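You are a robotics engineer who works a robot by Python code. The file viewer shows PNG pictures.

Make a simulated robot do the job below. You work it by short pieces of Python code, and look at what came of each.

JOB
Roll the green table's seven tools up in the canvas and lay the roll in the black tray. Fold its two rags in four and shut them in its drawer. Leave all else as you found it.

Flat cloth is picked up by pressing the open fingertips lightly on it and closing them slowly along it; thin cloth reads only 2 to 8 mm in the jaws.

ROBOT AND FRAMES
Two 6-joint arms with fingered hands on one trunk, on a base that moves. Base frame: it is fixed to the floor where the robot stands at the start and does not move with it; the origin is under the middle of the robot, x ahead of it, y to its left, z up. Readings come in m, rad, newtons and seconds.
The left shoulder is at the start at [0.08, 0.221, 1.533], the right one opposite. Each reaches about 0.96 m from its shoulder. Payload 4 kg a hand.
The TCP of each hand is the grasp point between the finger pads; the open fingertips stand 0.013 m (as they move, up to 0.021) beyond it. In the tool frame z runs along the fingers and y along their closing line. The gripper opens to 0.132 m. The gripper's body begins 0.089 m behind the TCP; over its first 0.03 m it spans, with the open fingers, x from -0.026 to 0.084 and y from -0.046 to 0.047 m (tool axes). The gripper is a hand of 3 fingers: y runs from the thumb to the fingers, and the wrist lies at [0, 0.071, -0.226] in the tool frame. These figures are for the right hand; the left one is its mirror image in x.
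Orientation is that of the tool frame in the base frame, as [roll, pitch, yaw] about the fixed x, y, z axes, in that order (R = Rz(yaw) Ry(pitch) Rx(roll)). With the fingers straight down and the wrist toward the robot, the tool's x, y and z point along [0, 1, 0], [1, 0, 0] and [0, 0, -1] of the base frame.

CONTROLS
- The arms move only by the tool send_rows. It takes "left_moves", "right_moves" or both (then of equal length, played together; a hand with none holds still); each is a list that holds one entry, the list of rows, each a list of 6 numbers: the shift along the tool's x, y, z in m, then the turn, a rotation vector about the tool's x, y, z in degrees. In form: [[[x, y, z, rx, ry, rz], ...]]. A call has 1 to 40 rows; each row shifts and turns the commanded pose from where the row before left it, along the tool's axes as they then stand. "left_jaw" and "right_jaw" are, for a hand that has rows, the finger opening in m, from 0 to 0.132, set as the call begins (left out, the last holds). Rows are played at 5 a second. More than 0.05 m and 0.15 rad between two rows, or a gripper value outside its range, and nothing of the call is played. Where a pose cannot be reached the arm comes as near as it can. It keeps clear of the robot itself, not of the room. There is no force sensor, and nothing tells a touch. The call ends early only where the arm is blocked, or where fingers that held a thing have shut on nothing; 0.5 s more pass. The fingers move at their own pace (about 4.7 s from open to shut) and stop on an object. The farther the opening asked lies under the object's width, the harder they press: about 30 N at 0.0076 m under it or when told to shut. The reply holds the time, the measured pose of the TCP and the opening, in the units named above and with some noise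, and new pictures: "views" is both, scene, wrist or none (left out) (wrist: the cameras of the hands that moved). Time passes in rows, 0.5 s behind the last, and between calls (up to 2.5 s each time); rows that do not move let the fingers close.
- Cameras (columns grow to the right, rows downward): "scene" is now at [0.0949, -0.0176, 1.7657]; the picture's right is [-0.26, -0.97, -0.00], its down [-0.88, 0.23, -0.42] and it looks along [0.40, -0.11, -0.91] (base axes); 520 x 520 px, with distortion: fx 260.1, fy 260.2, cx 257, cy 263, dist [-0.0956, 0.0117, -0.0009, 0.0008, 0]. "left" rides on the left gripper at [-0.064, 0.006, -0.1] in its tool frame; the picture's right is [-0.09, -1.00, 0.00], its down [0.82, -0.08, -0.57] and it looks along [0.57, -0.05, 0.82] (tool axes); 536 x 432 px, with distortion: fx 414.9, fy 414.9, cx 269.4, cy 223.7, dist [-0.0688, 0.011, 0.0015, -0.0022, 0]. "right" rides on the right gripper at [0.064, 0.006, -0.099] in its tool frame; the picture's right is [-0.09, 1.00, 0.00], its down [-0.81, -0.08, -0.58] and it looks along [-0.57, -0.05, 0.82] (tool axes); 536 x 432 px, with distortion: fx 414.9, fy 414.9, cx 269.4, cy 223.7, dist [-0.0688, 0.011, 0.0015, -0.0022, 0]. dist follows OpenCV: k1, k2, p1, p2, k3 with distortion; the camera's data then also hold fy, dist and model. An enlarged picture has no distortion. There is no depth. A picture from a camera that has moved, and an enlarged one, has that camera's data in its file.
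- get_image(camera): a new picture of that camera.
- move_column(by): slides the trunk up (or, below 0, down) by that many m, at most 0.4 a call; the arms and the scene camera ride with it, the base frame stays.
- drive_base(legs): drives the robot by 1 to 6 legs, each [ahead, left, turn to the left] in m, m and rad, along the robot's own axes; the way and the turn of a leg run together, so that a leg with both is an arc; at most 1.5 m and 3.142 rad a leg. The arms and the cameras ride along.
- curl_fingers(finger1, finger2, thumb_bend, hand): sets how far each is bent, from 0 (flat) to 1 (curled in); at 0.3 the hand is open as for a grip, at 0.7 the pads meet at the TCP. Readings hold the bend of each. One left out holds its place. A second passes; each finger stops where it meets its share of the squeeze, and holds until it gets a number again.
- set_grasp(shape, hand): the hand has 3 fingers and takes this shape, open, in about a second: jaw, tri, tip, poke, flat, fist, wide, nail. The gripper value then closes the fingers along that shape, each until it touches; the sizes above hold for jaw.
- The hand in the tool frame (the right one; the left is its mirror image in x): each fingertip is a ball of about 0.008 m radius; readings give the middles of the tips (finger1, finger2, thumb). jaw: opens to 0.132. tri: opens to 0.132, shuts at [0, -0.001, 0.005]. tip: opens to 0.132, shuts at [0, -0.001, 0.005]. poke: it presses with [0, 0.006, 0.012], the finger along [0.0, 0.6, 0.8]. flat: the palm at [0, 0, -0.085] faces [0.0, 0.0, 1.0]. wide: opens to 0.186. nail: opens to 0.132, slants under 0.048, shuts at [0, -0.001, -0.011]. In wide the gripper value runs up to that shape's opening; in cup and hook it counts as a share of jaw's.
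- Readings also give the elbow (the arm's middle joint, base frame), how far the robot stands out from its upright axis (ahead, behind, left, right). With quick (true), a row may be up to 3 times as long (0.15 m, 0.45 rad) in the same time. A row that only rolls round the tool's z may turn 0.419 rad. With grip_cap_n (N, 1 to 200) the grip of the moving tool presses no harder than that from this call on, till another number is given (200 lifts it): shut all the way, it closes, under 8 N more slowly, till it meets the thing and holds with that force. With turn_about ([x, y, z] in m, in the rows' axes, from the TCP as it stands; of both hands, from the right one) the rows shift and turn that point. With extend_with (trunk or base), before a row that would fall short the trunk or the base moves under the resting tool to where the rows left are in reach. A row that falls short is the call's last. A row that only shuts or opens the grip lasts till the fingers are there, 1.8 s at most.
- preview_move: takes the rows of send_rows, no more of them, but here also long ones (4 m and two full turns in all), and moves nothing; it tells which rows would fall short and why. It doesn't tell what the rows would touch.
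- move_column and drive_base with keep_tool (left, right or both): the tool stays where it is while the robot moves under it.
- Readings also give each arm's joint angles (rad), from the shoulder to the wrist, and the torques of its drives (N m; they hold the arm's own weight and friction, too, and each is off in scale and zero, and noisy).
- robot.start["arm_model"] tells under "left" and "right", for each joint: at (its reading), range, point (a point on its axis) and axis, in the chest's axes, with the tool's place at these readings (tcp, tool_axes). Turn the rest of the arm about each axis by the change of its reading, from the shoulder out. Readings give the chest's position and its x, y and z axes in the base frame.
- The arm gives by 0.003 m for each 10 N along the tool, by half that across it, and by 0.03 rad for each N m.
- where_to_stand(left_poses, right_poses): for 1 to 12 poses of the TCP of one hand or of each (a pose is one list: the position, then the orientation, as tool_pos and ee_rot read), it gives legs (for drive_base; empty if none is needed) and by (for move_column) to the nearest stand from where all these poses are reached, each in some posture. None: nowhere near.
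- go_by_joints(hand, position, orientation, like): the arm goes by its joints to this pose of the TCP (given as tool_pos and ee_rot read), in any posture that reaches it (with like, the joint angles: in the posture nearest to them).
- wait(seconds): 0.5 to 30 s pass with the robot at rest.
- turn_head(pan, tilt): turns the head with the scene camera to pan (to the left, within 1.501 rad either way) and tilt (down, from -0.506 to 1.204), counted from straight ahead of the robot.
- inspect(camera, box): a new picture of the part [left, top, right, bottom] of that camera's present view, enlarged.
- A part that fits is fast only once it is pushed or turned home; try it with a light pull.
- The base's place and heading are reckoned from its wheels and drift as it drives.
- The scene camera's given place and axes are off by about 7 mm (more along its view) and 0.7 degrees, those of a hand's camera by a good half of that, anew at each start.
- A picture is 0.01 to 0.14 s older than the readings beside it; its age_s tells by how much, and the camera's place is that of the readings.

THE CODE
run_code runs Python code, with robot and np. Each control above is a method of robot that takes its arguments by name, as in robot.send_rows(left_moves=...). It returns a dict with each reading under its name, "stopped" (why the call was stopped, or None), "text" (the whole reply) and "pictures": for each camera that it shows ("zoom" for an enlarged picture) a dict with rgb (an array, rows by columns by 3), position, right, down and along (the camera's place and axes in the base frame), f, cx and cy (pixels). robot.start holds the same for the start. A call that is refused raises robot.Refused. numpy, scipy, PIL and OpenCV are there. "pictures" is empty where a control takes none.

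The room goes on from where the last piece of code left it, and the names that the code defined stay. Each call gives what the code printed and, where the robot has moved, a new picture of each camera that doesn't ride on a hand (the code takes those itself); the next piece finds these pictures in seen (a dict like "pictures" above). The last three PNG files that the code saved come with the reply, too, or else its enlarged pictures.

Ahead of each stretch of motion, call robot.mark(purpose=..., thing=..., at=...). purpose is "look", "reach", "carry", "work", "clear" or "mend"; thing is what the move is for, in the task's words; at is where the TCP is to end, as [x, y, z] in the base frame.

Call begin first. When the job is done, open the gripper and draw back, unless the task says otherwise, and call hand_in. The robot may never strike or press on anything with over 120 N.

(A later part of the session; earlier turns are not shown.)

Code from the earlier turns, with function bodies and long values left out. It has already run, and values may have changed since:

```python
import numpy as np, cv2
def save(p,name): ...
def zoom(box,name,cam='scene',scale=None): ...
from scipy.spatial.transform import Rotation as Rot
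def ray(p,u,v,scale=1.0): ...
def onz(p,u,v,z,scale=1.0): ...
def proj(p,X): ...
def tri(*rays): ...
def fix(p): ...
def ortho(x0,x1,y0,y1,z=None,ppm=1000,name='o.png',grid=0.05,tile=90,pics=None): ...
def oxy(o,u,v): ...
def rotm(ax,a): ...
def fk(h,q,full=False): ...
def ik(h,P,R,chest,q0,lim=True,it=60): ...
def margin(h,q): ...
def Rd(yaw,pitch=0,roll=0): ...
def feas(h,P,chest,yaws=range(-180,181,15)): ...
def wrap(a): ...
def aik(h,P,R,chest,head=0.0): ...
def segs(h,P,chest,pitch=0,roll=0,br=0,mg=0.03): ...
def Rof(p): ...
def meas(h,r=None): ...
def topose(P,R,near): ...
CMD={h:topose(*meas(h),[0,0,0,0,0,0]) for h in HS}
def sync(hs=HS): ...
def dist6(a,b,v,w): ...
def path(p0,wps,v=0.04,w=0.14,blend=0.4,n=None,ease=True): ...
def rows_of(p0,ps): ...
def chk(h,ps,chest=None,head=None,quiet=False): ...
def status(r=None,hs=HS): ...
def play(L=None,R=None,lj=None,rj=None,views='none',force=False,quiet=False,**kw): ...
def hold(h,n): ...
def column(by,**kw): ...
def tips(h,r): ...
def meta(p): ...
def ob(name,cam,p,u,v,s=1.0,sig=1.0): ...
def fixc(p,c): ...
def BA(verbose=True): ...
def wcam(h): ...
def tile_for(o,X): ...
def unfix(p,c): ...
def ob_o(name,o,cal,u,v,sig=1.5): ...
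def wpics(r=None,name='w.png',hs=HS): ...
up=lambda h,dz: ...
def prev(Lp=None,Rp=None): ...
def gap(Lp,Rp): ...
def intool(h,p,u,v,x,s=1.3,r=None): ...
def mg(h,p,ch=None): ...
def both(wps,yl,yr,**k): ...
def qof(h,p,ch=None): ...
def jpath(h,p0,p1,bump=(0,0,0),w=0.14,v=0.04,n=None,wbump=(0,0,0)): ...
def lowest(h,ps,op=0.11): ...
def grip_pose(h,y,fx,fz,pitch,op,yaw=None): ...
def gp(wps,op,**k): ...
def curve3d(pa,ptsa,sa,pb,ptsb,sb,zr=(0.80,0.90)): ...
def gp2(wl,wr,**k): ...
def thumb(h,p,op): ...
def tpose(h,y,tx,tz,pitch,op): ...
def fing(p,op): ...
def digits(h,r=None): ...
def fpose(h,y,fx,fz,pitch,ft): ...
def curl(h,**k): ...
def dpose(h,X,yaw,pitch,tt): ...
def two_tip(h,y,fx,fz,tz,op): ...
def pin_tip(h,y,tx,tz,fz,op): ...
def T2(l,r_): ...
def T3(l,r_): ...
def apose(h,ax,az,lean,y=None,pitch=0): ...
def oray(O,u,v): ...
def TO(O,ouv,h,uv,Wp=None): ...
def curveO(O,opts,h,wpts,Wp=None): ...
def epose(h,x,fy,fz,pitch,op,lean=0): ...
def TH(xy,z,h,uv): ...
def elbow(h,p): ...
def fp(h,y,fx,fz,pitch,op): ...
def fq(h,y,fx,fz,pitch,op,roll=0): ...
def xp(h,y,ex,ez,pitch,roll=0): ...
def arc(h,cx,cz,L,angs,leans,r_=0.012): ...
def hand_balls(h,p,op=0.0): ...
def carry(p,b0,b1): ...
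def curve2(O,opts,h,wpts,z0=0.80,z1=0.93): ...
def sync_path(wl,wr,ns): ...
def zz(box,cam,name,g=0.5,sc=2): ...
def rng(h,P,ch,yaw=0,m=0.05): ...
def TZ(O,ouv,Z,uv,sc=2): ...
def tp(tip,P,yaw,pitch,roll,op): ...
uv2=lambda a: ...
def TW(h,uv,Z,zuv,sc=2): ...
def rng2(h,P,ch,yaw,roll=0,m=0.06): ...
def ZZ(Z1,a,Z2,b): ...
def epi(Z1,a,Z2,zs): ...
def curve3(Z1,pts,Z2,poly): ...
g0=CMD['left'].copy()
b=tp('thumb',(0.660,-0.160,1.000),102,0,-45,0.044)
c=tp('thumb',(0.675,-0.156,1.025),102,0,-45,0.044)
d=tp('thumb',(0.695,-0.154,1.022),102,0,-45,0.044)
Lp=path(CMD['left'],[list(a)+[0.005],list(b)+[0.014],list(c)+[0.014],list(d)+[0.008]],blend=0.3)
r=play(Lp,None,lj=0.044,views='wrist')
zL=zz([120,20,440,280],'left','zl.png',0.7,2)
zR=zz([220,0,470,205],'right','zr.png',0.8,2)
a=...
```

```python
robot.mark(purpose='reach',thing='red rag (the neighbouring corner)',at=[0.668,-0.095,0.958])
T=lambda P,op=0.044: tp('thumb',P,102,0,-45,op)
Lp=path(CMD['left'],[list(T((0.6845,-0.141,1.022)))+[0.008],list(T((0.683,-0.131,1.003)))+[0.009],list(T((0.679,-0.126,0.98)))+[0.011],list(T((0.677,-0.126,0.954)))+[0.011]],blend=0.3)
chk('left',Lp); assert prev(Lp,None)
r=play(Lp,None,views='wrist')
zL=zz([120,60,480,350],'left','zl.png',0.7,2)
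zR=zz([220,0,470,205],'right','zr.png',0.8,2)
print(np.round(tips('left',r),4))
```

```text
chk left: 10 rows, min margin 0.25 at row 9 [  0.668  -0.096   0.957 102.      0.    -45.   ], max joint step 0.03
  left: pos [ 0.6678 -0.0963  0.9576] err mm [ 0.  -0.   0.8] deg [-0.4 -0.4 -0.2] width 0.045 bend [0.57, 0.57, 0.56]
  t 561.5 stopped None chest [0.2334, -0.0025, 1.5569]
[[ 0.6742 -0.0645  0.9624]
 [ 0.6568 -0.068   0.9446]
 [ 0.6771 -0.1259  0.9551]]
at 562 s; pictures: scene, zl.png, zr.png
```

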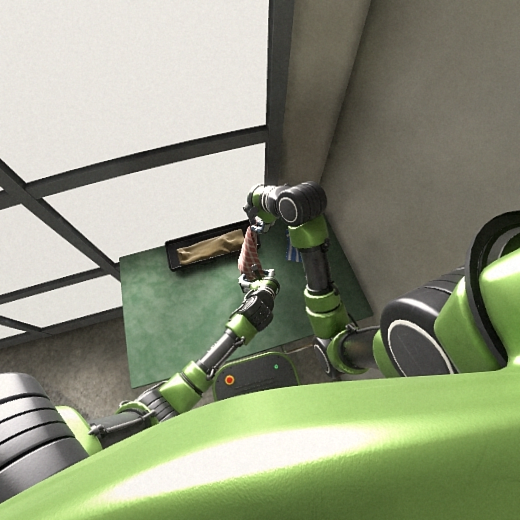

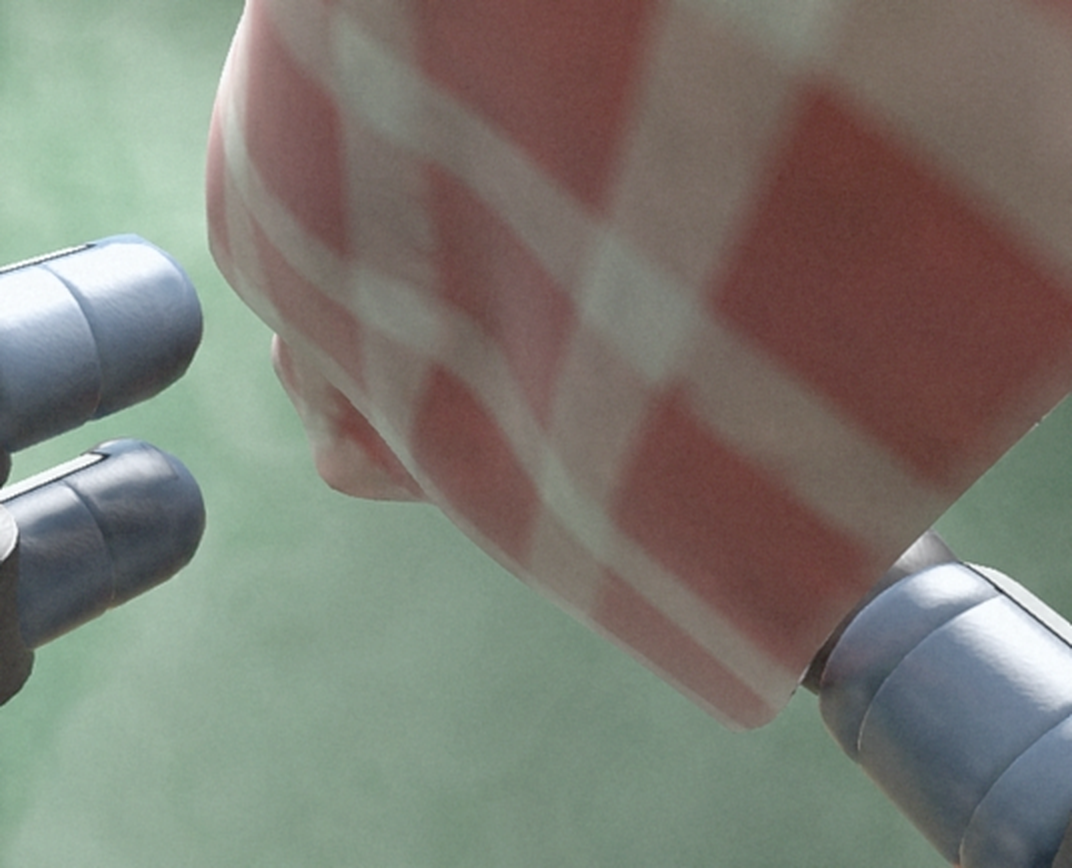

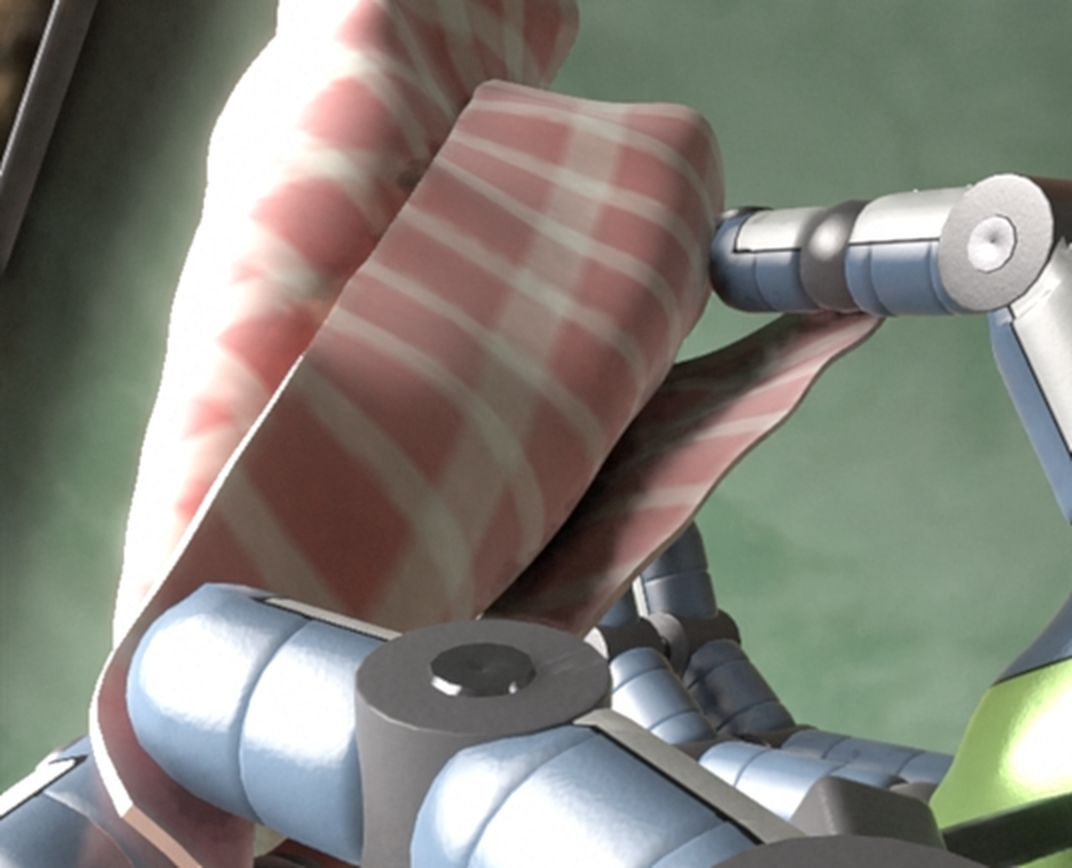

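```python
Lp=[T(np.array([0.677,-0.126,0.954])+np.array([-0.017,0.004,0.0])*min(1,(i+1)/5),max(0,0.044-0.0056*(i+1))) for i in range(10)]
chk('left',Lp); assert prev(Lp,None)
r=play(Lp,None,lj=0.0,grip_cap_n=14,views='wrist')
zL=zz([120,110,440,400],'left','zl.png',0.7,2)
zR=zz([220,0,470,205],'right','zr.png',0.8,2)
print(np.round(tips('left',r),4))
```

```text
chk left: 10 rows, min margin 0.16 at row 7 [  0.655  -0.114   0.957 102.      0.    -45.   ], max joint step 0.02
  left: pos [ 0.6561 -0.1139  0.9579] err mm [ 0.7 -0.1  1.1] deg [-0.4 -0.4 -0.3] width 0.0 bend [0.7, 0.7, 0.7]
  t 564.2 stopped None chest [0.2334, -0.0026, 1.5569]
[[ 0.6677 -0.1058  0.9615]
 [ 0.6509 -0.1077  0.9439]
 [ 0.6611 -0.1208  0.9541]]
at 565 s; pictures: scene, zl.png, zr.png
```

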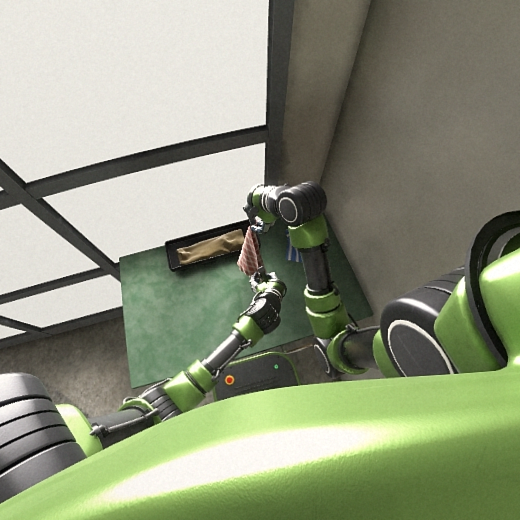

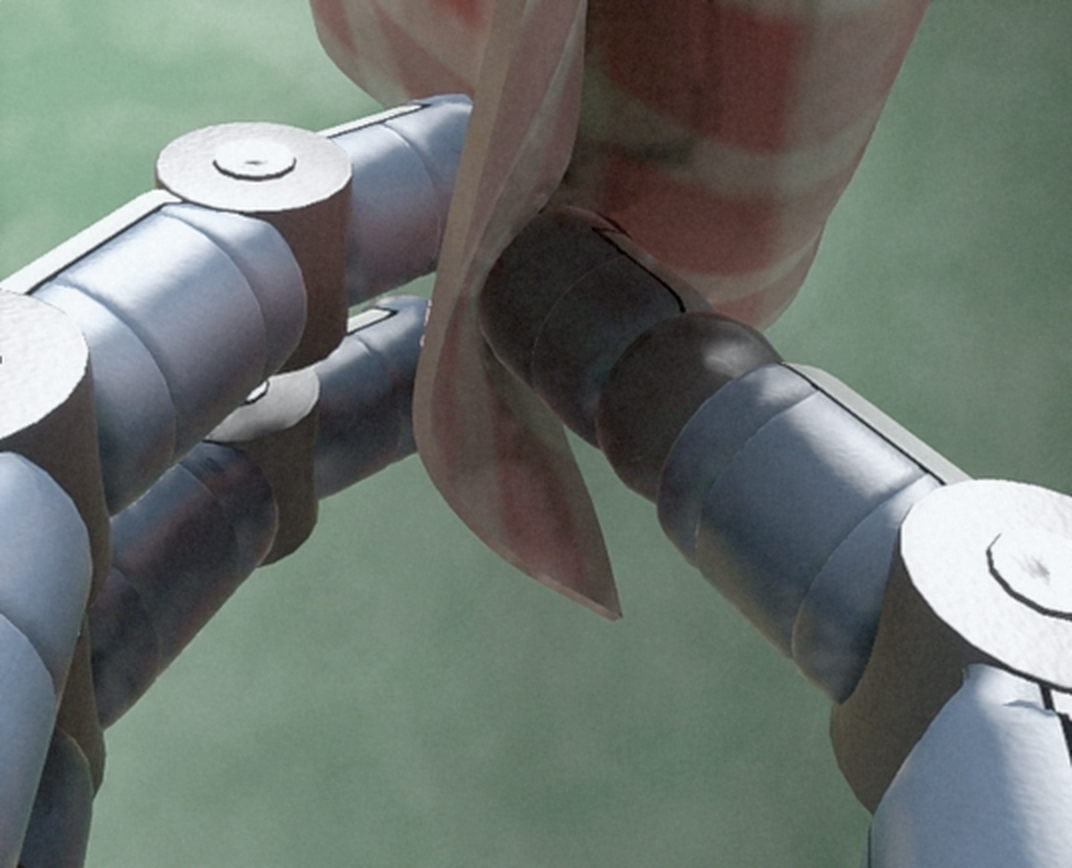

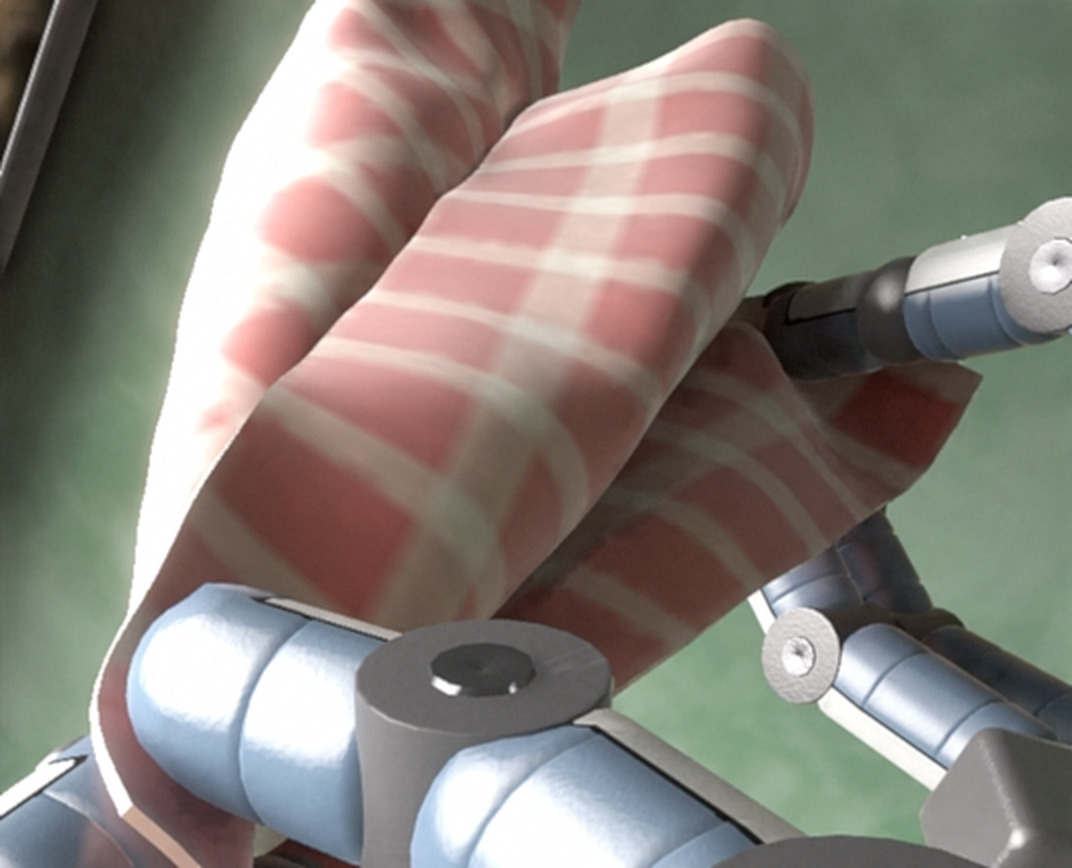

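```python
def rg(h,P,yaw,roll=0,m=0.08,ch=None):
    ok=[p for p in range(-80,85,5) if (mg(h,(*P,yaw,p,roll),ch) or -9)>m]
    sg=[]
    for y in ok:
        if sg and y-sg[-1][1]<=5: sg[-1][1]=y
        else: sg.append([y,y])
    return sg
for x,z in [(0.76,1.11),(0.68,0.99),(0.58,0.88),(0.50,0.83),(0.56,0.90),(0.64,0.92),(0.72,0.87),(0.76,0.82)]:
    print(x,z,'L',[(y,rg('left',(x,0.135,z),y)) for y in (0,20,40,60)],'\n          R',[(y,rg('right',(x,-0.10,z),y)) for y in (-140,-150)])
```

```text
0.76 1.11 L [(0, [[-80, -50]]), (20, [[-80, -55]]), (40, [[-80, -55]]), (60, [[-80, -65]])] 
          R [(-140, [[-70, -70], [-40, 80]]), (-150, [[-15, 80]])]
0.68 0.99 L [(0, [[-80, -35]]), (20, [[-80, -35]]), (40, [[-80, -30]]), (60, [[-80, -20]])] 
          R [(-140, [[-70, 80]]), (-150, [[-5, 80]])]
0.58 0.88 L [(0, [[-80, -15]]), (20, [[-80, -10]]), (40, [[-80, -5]]), (60, [[-80, 10]])] 
          R [(-140, [[-30, 80]]), (-150, [[5, 80]])]
0.5 0.83 L [(0, [[-75, -5]]), (20, [[-80, 0]]), (40, [[-80, 10]]), (60, [[-80, 20]])] 
          R [(-140, [[-5, 60]]), (-150, [[10, 50]])]
0.56 0.9 L [(0, [[-80, -20]]), (20, [[-80, -15]]), (40, [[-80, -5]]), (60, [[-80, 10]])] 
          R [(-140, [[-25, 80]]), (-150, [[10, 75]])]
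0.64 0.92 L [(0, [[-80, -25]]), (20, [[-80, -20]]), (40, [[-80, -15]]), (60, [[-80, 5]])] 
          R [(-140, [[-60, 80]]), (-150, [[-5, 80]])]
0.72 0.87 L [(0, [[-80, -10]]), (20, [[-80, -5], [15, 15]]), (40, [[-80, 20]]), (60, [[-80, 25]])] 
          R [(-140, [[-45, 70]]), (-150, [[-25, 70]])]
0.76 0.82 L [(0, [[-80, -5]]), (20, [[-80, -5]]), (40, [[-75, 0]]), (60, [[-65, 5]])] 
          R [(-140, [[-25, 50]]), (-150, [[-25, 55]])]
at 565 s; pictures: none, as the robot has not moved
```

```python
from scipy.spatial.transform import Slerp
def slerp_pose(p0,p1,t,P):
    R=Slerp([0,1],Rot.from_matrix([Rof(np.array(p0,float)),Rof(np.array(p1,float))]))(t).as_matrix()
    return topose(np.array(P,float),R,np.array(p0,float)+(np.array(p1,float)-np.array(p0,float))*t)
l0=CMD['left'].copy(); r0=CMD['right'].copy()
r1=np.array([0.755,-0.10,1.11,-148,15,0]); l1=np.array([0.755,0.132,1.11,20,-62,0])
d0=l0[:3]-r0[:3]; n0=np.linalg.norm(d0); d0/=n0; d1=np.array([0,1.,0]); om=np.arccos(d0@d1)
N=18; w_=np.ones(N); w_[0]=w_[-1]=.5; ts=np.cumsum(w_)/w_.sum()
Lp=[];Rp=[]
for t in ts:
    rr_=r0+(r1-r0)*(0.4*t+0.6*t*t); d=(np.sin((1-t)*om)*d0+np.sin(t*om)*d1)/np.sin(om)
    n=n0+(0.232-n0)*min(1,t*4)-0.008*np.sin(np.pi*t)
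    Rp.append(rr_); Lp.append(slerp_pose(l0,l1,t,rr_[:3]+d*n))
print(n0); print([mg('left',p) for p in Lp]); chk('left',Lp); chk('right',Rp); gap(Lp,Rp); print(prev(Lp,Rp))
```

```text
0.24686509675388113
[0.26, 0.46, 0.64, 0.79, 0.74, 0.71, 0.67, 0.64, 0.61, 0.58, 0.56, 0.54, 0.52, 0.5, 0.44, 0.39, 0.34, 0.31]
  chk left: 18 rows, min margin 0.26 at row 0 [  0.657  -0.103   0.959 100.626  -2.136 -45.214], max joint step 0.20
  chk right: 18 rows, min margin 0.16 at row 0 [   0.72    -0.12     1.194 -148.988   15.       0.   ], max joint step 0.02
  hands gap min 0.072 at row 4
True
at 567 s; pictures: scene
```

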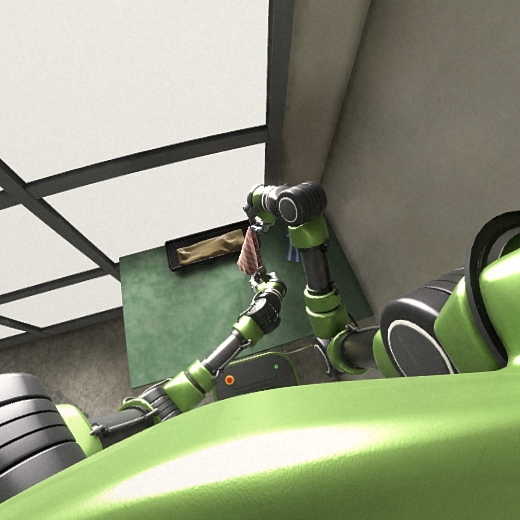

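```python
robot.mark(purpose='work',thing='red rag (spread it between the hands)',at=[0.755,0.132,1.11])
r=play(Lp,Rp,views='wrist')
W=wpics(r)
zS=zz([170,190,290,310],'scene','z.png',0.8,2)
```

```text
left: pos [0.7548 0.1332 1.1102] err mm [-0.2  1.2  0.2] deg [-0.1 -0.1  0.1] width 0.0 bend [0.72, 0.71, 0.7]
  right: pos [ 0.7541 -0.1002  1.111 ] err mm [-0.9 -0.2  1. ] deg [ 0.   0.2 -0.1] width 0.0 bend [0.71, 0.71, 0.7]
  t 571.4 stopped None chest [0.2337, -0.002, 1.5569]
at 572 s; pictures: scene, w.png, z.png
```

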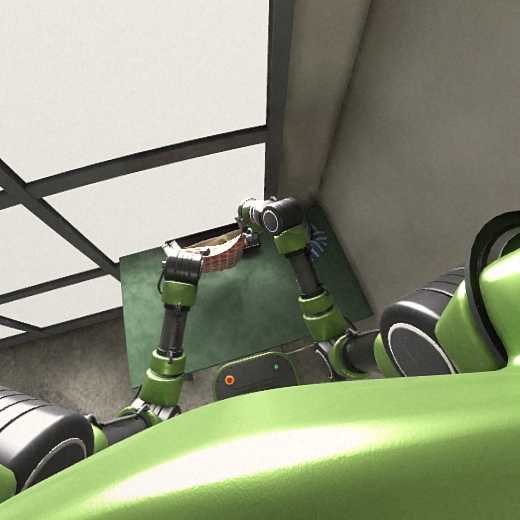

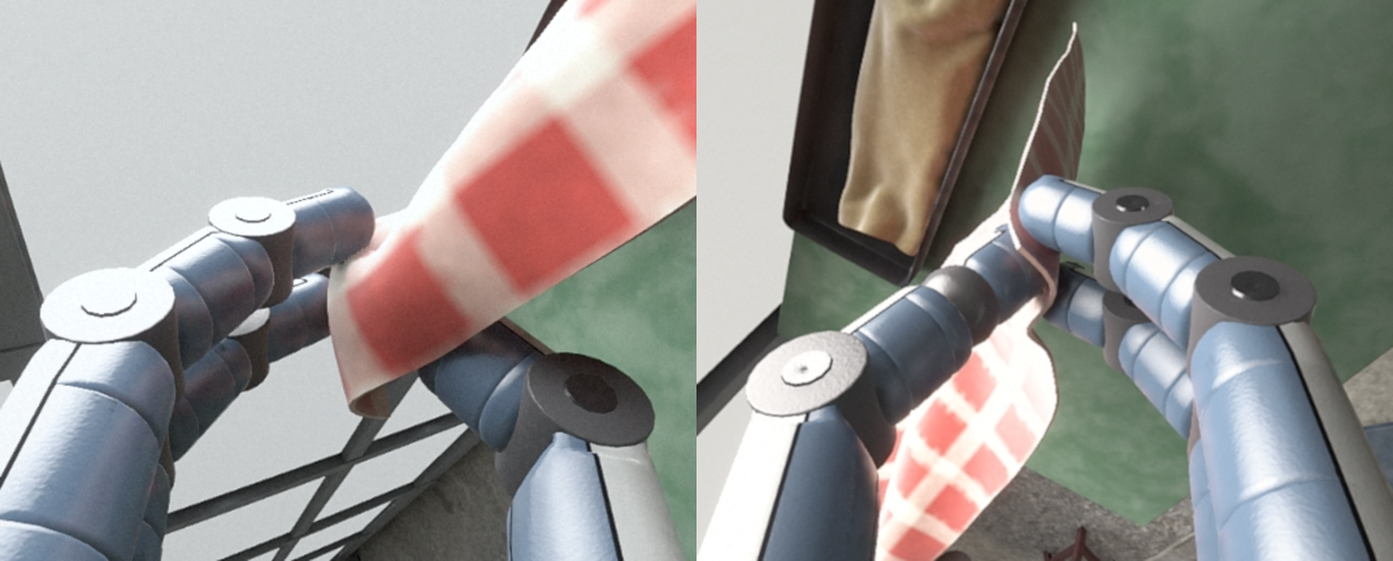

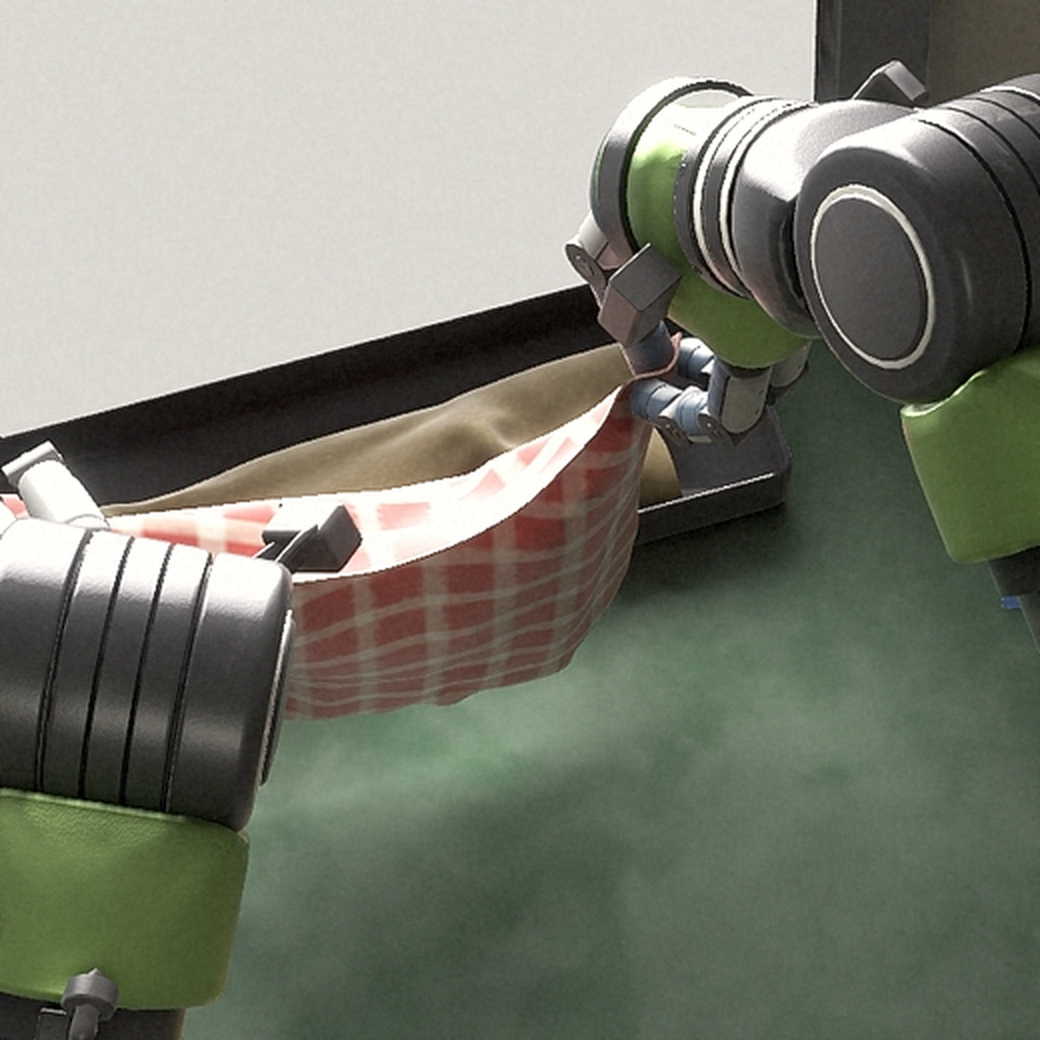

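```python
wl=[(0.748,0.138,1.075,20,-55,0),(0.705,0.141,1.01,20,-45,0),(0.625,0.142,0.92,20,-30,0),(0.54,0.142,0.85,20,-18,0),(0.497,0.142,0.828,20,-12,0)]
wr=[(0.748,-0.10,1.075,-148,15,0),(0.705,-0.10,1.01,-148,15,0),(0.625,-0.10,0.92,-148,15,0),(0.54,-0.10,0.85,-147,15,0),(0.497,-0.10,0.828,-146,15,0)]
Lp,Rp=sync_path(wl,wr,[2,3,5,5,3])
chk('left',Lp); chk('right',Rp); gap(Lp,Rp); print(lowest('left',Lp,0)['zmin'][-3:],lowest('right',Rp,0)['zmin'][-3:])
assert prev(Lp,Rp)
robot.mark(purpose='work',thing='red rag (lay it flat)',at=[0.497,0.142,0.828])
r=play(Lp,Rp,views='wrist')
W=wpics(r)
O=ortho(0.43,0.83,-0.20,0.24,z=0.802,ppm=2200,tile=60)
```

```text
chk left: 18 rows, min margin 0.28 at row 2 [  0.734   0.139   1.053  20.    -51.667   0.   ], max joint step 0.05
  chk right: 18 rows, min margin 0.16 at row 17 [   0.497   -0.1      0.828 -146.      15.       0.   ], max joint step 0.25
  hands gap min 0.097 at row 0
[0.828 0.821 0.813] [0.828 0.82  0.813]
  left: pos [0.4975 0.1419 0.8274] err mm [ 0.5 -0.1 -0.6] deg [-0.2 -0.2 -0. ] width 0.0 bend [0.72, 0.71, 0.7]
  right: pos [ 0.4965 -0.0988  0.8293] err mm [-0.5  1.2  1.3] deg [ 0.2  0.2 -0. ] width 0.0 bend [0.71, 0.71, 0.7]
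  t 580.0 stopped None chest [0.2316, -0.0022, 1.5569]
at 581 s; pictures: scene, w.png, o.png
```

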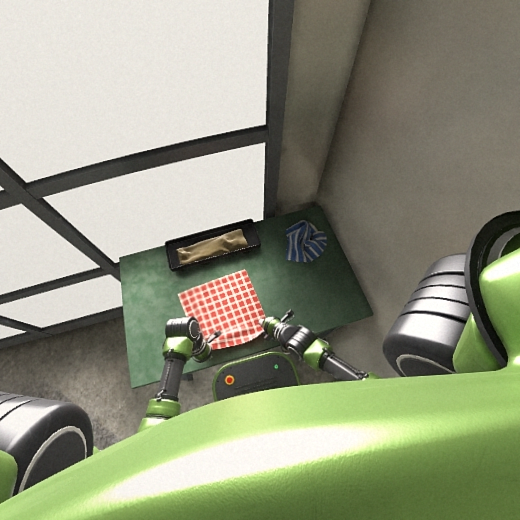

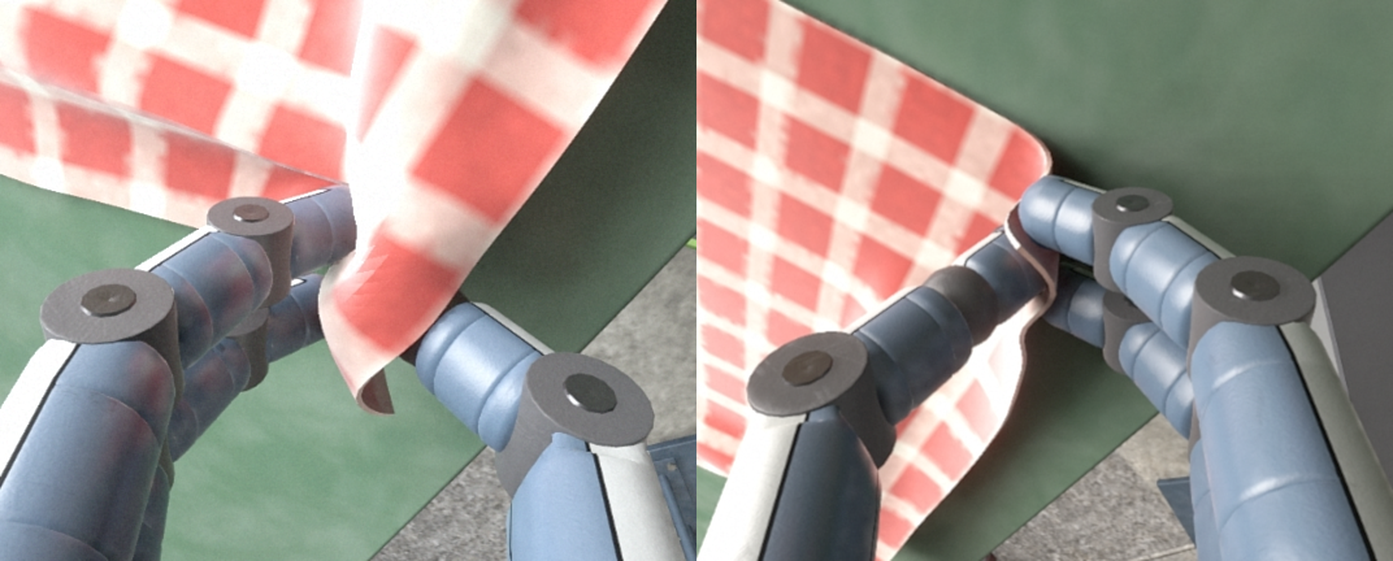

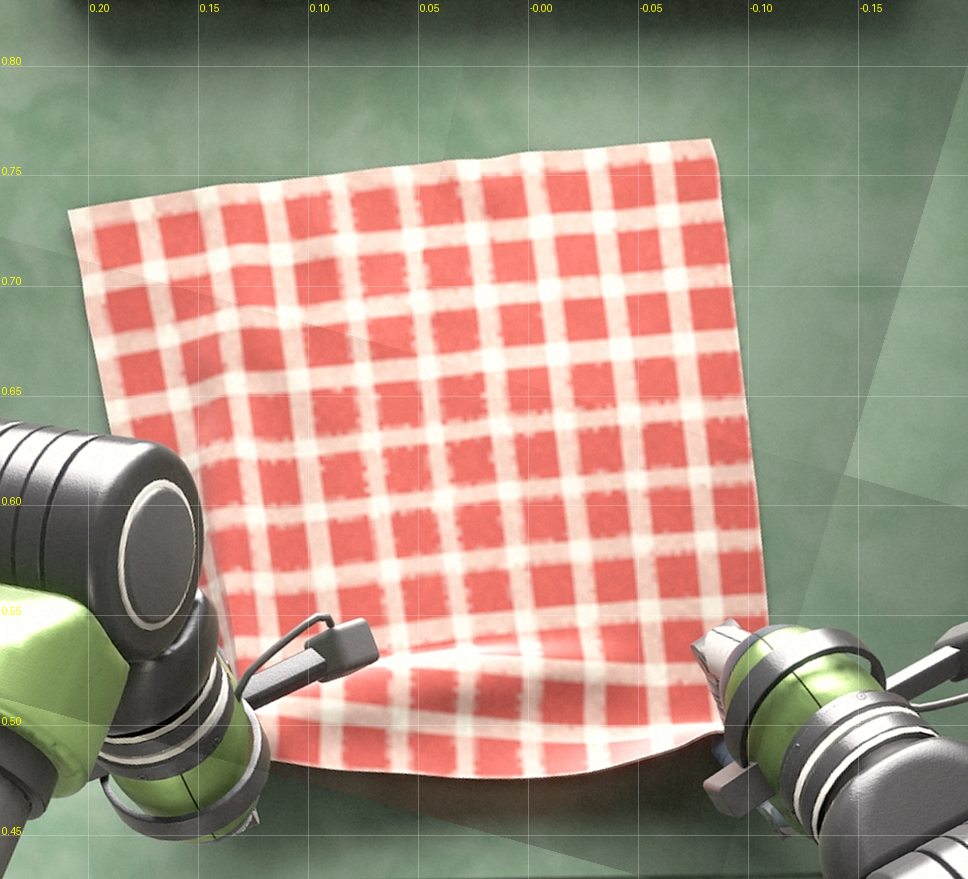

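```python
print(rg('left',(0.707,0.182,0.822),25),rg('right',(0.749,-0.068,0.822),-141),rg('right',(0.749,-0.068,0.822),-145))
wl=[(0.500,0.147,0.858,20,-14,0),(0.535,0.158,0.898,21,-22,0),(0.60,0.169,0.910,23,-24,0),(0.665,0.177,0.878,25,-14,0),(0.700,0.181,0.838,25,-3,0),(0.706,0.182,0.824,25,0,0)]
wr=[(0.510,-0.099,0.858,-145,13,0),(0.560,-0.090,0.898,-144,8,0),(0.635,-0.080,0.910,-143,0,0),(0.705,-0.073,0.878,-142,-6,0),(0.742,-0.069,0.838,-142,-10,0),(0.748,-0.068,0.824,-142,-12,0)]
Lp,Rp=sync_path(wl,wr,[2,3,3,4,3,2])
chk('left',Lp); chk('right',Rp); gap(Lp,Rp); print(lowest('left',Lp,0)['zmin'][-3:],lowest('right',Rp,0)['zmin'][-3:],lowest('right',Rp,0)['xmax'])
print(np.round([np.linalg.norm(a[:3]-b[:3]) for a,b in zip(Lp,Rp)],3))
assert prev(Lp,Rp)
robot.mark(purpose='work',thing='red rag (first fold)',at=[0.706,0.182,0.824])
r=play(Lp,Rp,views='wrist')
W=wpics(r)
O=ortho(0.53,0.83,-0.16,0.28,z=0.803,ppm=2400,tile=60)
```

```text
[[-80, 5]] [[-25, 55]] [[-25, 55]]
  chk left: 17 rows, min margin 0.13 at row 12 [  0.677   0.178   0.865  25.    -10.333   0.   ], max joint step 0.18
  chk right: 17 rows, min margin 0.24 at row 7 [   0.635   -0.08     0.91  -143.       0.       0.   ], max joint step 0.12
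  hands gap min 0.105 at row 11
[0.825 0.818 0.811] [0.824 0.817 0.809] 0.8244430834115074
[0.244 0.246 0.247 0.248 0.249 0.25  0.251 0.251 0.252 0.252 0.253 0.253 0.253 0.253 0.254 0.254 0.254]
  left: pos [0.7069 0.1822 0.8241] err mm [0.9 0.2 0.1] deg [-0.1 -0.4 -0. ] width 0.0 bend [0.72, 0.71, 0.7]
  right: pos [ 0.7475 -0.0667  0.8241] err mm [-0.5  1.3  0.1] deg [-0.   0.  -0.2] width 0.0 bend [0.71, 0.71, 0.7]
  t 587.8 stopped None chest [0.2349, -0.0015, 1.5569]
at 588 s; pictures: scene, w.png, o.png
```

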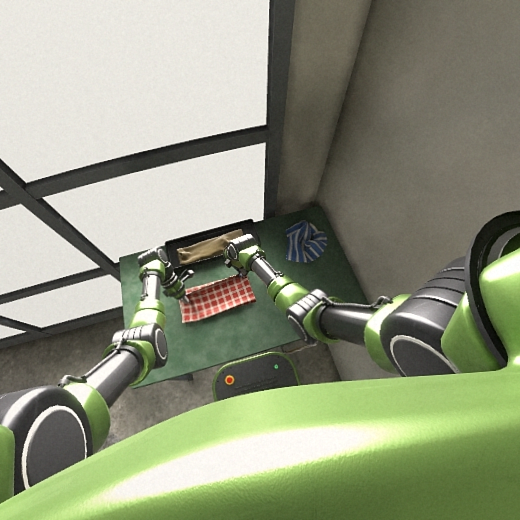

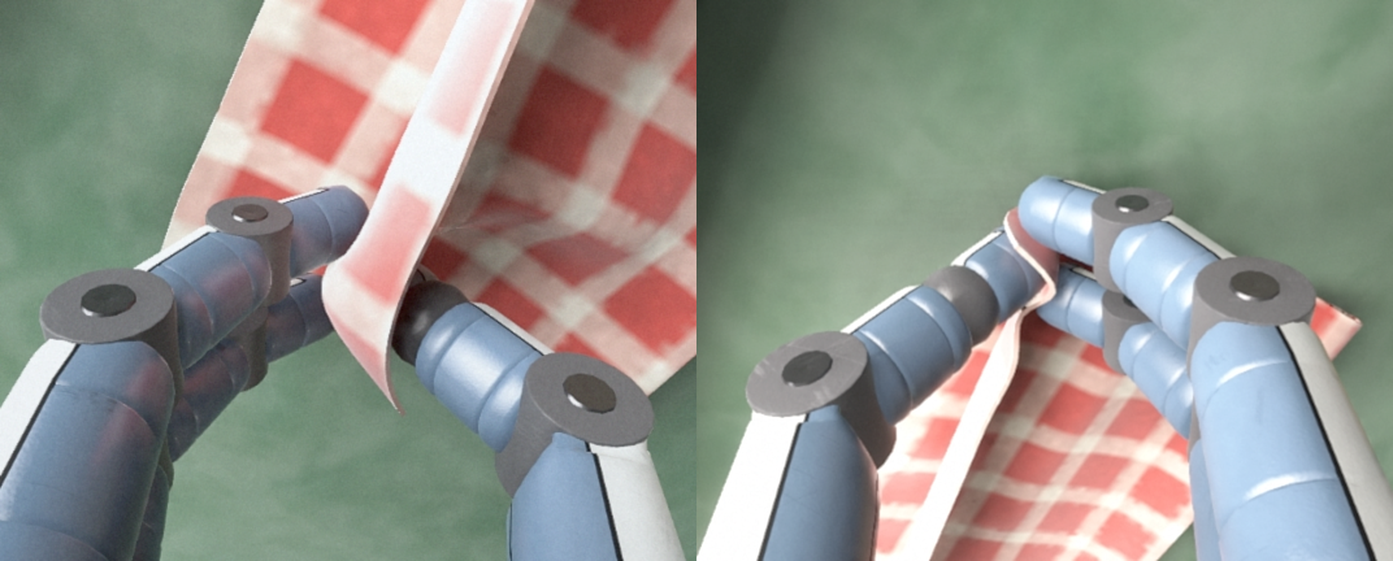

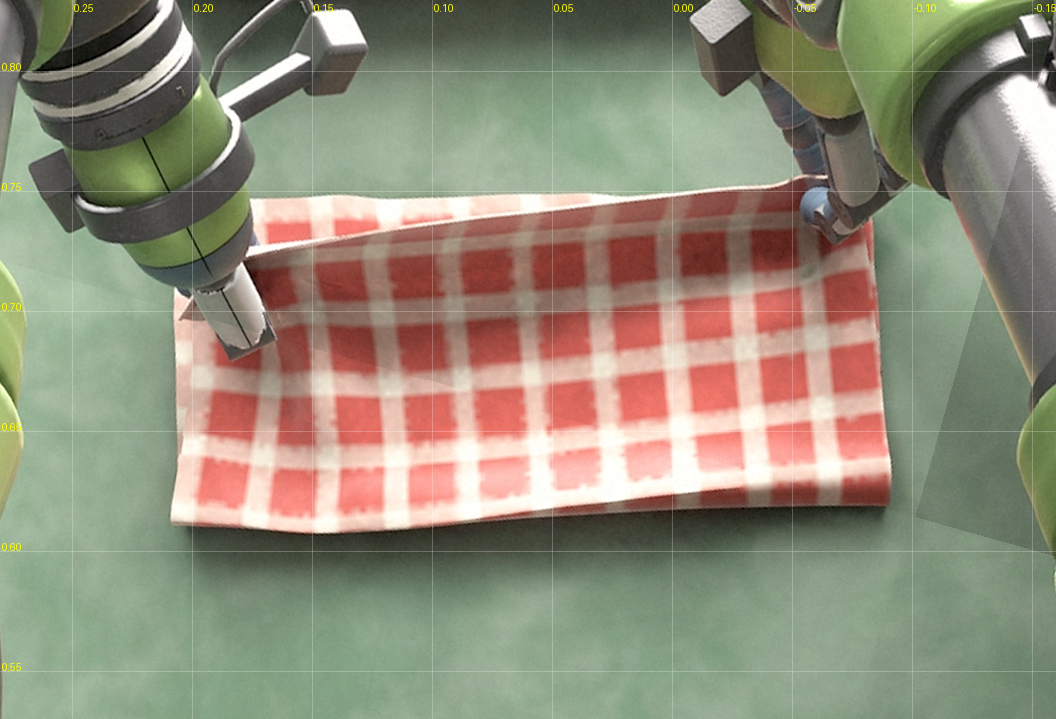

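```python
wr=[(0.738,-0.068,0.848,-142,-12,0),(0.712,-0.069,0.860,-142,-12,0),(0.706,-0.069,0.846,-142,-12,0),(0.717,-0.069,0.826,-142,-12,0)]
wl=[(0.706,0.182,0.826,25,0,0),(0.707,0.183,0.828,24,0,0),(0.708,0.184,0.826,23,0,0),(0.710,0.185,0.824,22,0,0)]
Lp,Rp=sync_path(wl,wr,[2,2,2,2])
assert prev(Lp,Rp)
r=play(Lp,Rp,views='wrist')
W=wpics(r)
O=ortho(0.53,0.83,-0.16,0.28,z=0.803,ppm=2400,tile=60)
```

```text
left: pos [0.7112 0.1855 0.8239] err mm [ 1.2  0.5 -0.1] deg [-0.2 -0.3  0. ] width 0.0 bend [0.72, 0.7, 0.7]
  right: pos [ 0.7162 -0.0684  0.8272] err mm [-0.8  0.6  1.2] deg [ 0.   0.2 -0.2] width 0.0 bend [0.71, 0.71, 0.7]
  t 589.9 stopped None chest [0.2352, -0.0015, 1.5569]
at 590 s; pictures: scene, w.png, o.png
```

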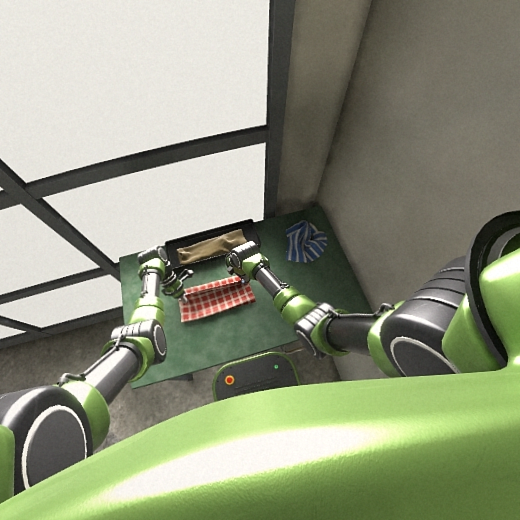

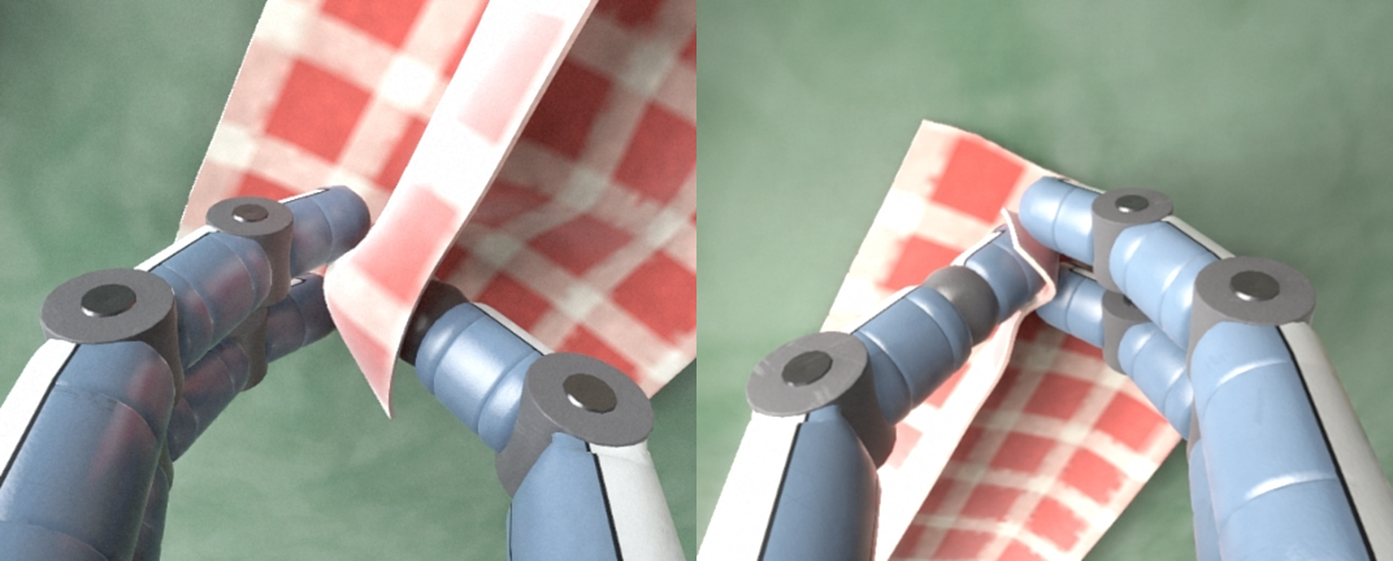

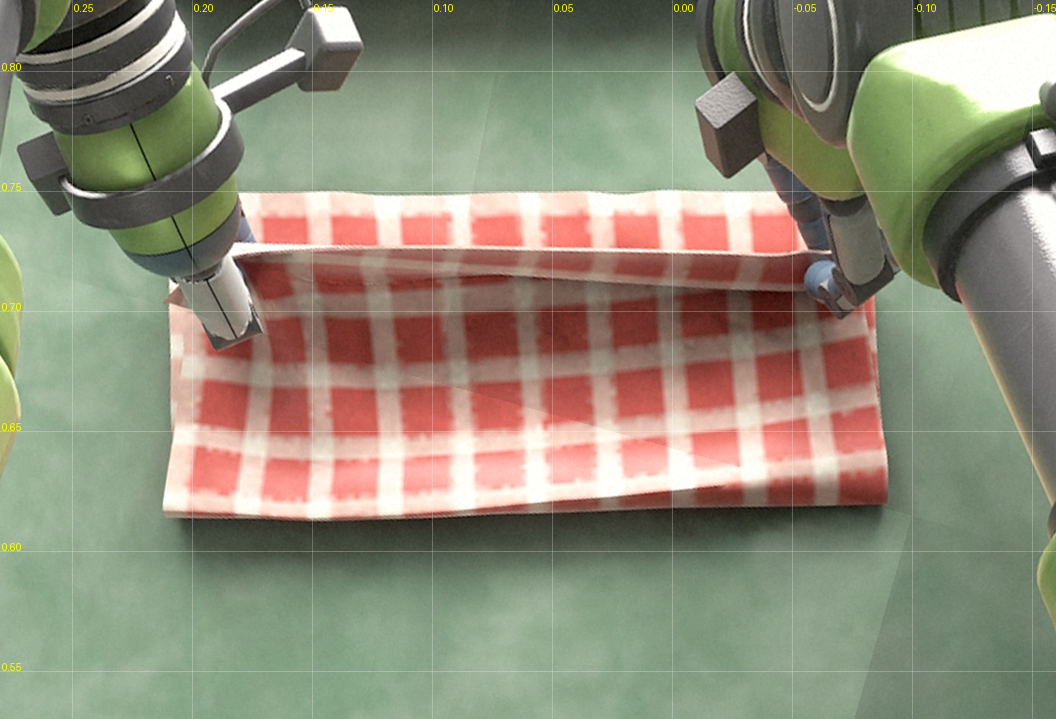

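```python
print('D',onz(W['right'],923-697,121,0.802,1.3),'left far edge',onz(W['left'],263,0,0.802,1.3),onz(W['left'],178,238,0.802,1.3))
zS=zz([172,272,262,332],'scene','z.png',0.9,2)
```

```text
D [ 0.7504 -0.0795  0.802 ] left far edge [0.7492 0.1448 0.802 ] [0.7476 0.2067 0.802 ]
at 590 s; pictures: z.png
```

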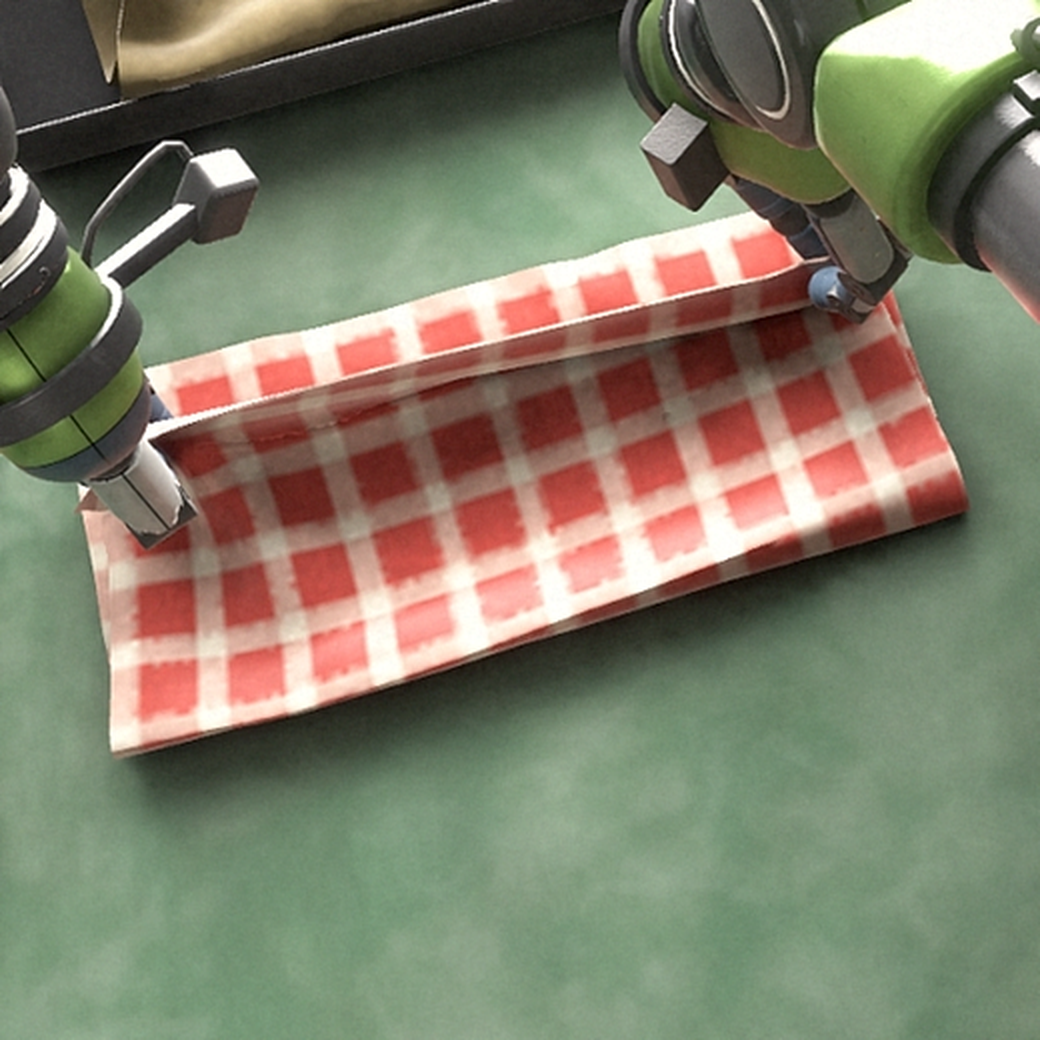

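```python
wr=[(0.705,-0.068,0.865,-142,-10,0),(0.650,-0.068,0.912,-142,-4,0),(0.598,-0.068,0.928,-143,0,0),(0.606,-0.067,0.917,-143,0,0),(0.665,-0.066,0.885,-142,-6,0),(0.718,-0.065,0.843,-142,-11,0),(0.732,-0.064,0.824,-142,-13,0)]
wl=[(0.695,0.185,0.855,22,-8,0),(0.645,0.185,0.900,22,-20,0),(0.600,0.185,0.915,22,-24,0),(0.606,0.185,0.907,22,-23,0),(0.655,0.186,0.877,22,-15,0),(0.700,0.187,0.840,22,-4,0),(0.712,0.187,0.824,22,0,0)]
Lp,Rp=sync_path(wl,wr,[2,2,3,1,3,3,2])
chk('left',Lp); chk('right',Rp)
assert prev(Lp,Rp)
r=play(Lp,Rp,views='wrist')
W=wpics(r)
O=ortho(0.53,0.83,-0.16,0.28,z=0.803,ppm=2400,tile=60)
```

```text
chk left: 16 rows, min margin 0.12 at row 12 [ 0.685  0.187  0.852 22.    -7.667  0.   ], max joint step 0.25
  chk right: 16 rows, min margin 0.11 at row 6 [   0.598   -0.068    0.928 -143.       0.       0.   ], max joint step 0.19
  left: pos [0.7129 0.1877 0.824 ] err mm [0.9 0.7 0. ] deg [-0.4 -0.3 -0.1] width 0.0 bend [0.72, 0.7, 0.7]
  right: pos [ 0.7316 -0.063   0.825 ] err mm [-0.4  1.   1. ] deg [ 0.2  0.  -0.1] width 0.0 bend [0.71, 0.71, 0.7]
  t 593.7 stopped None chest [0.2352, -0.0014, 1.5569]
at 594 s; pictures: scene, w.png, o.png
```

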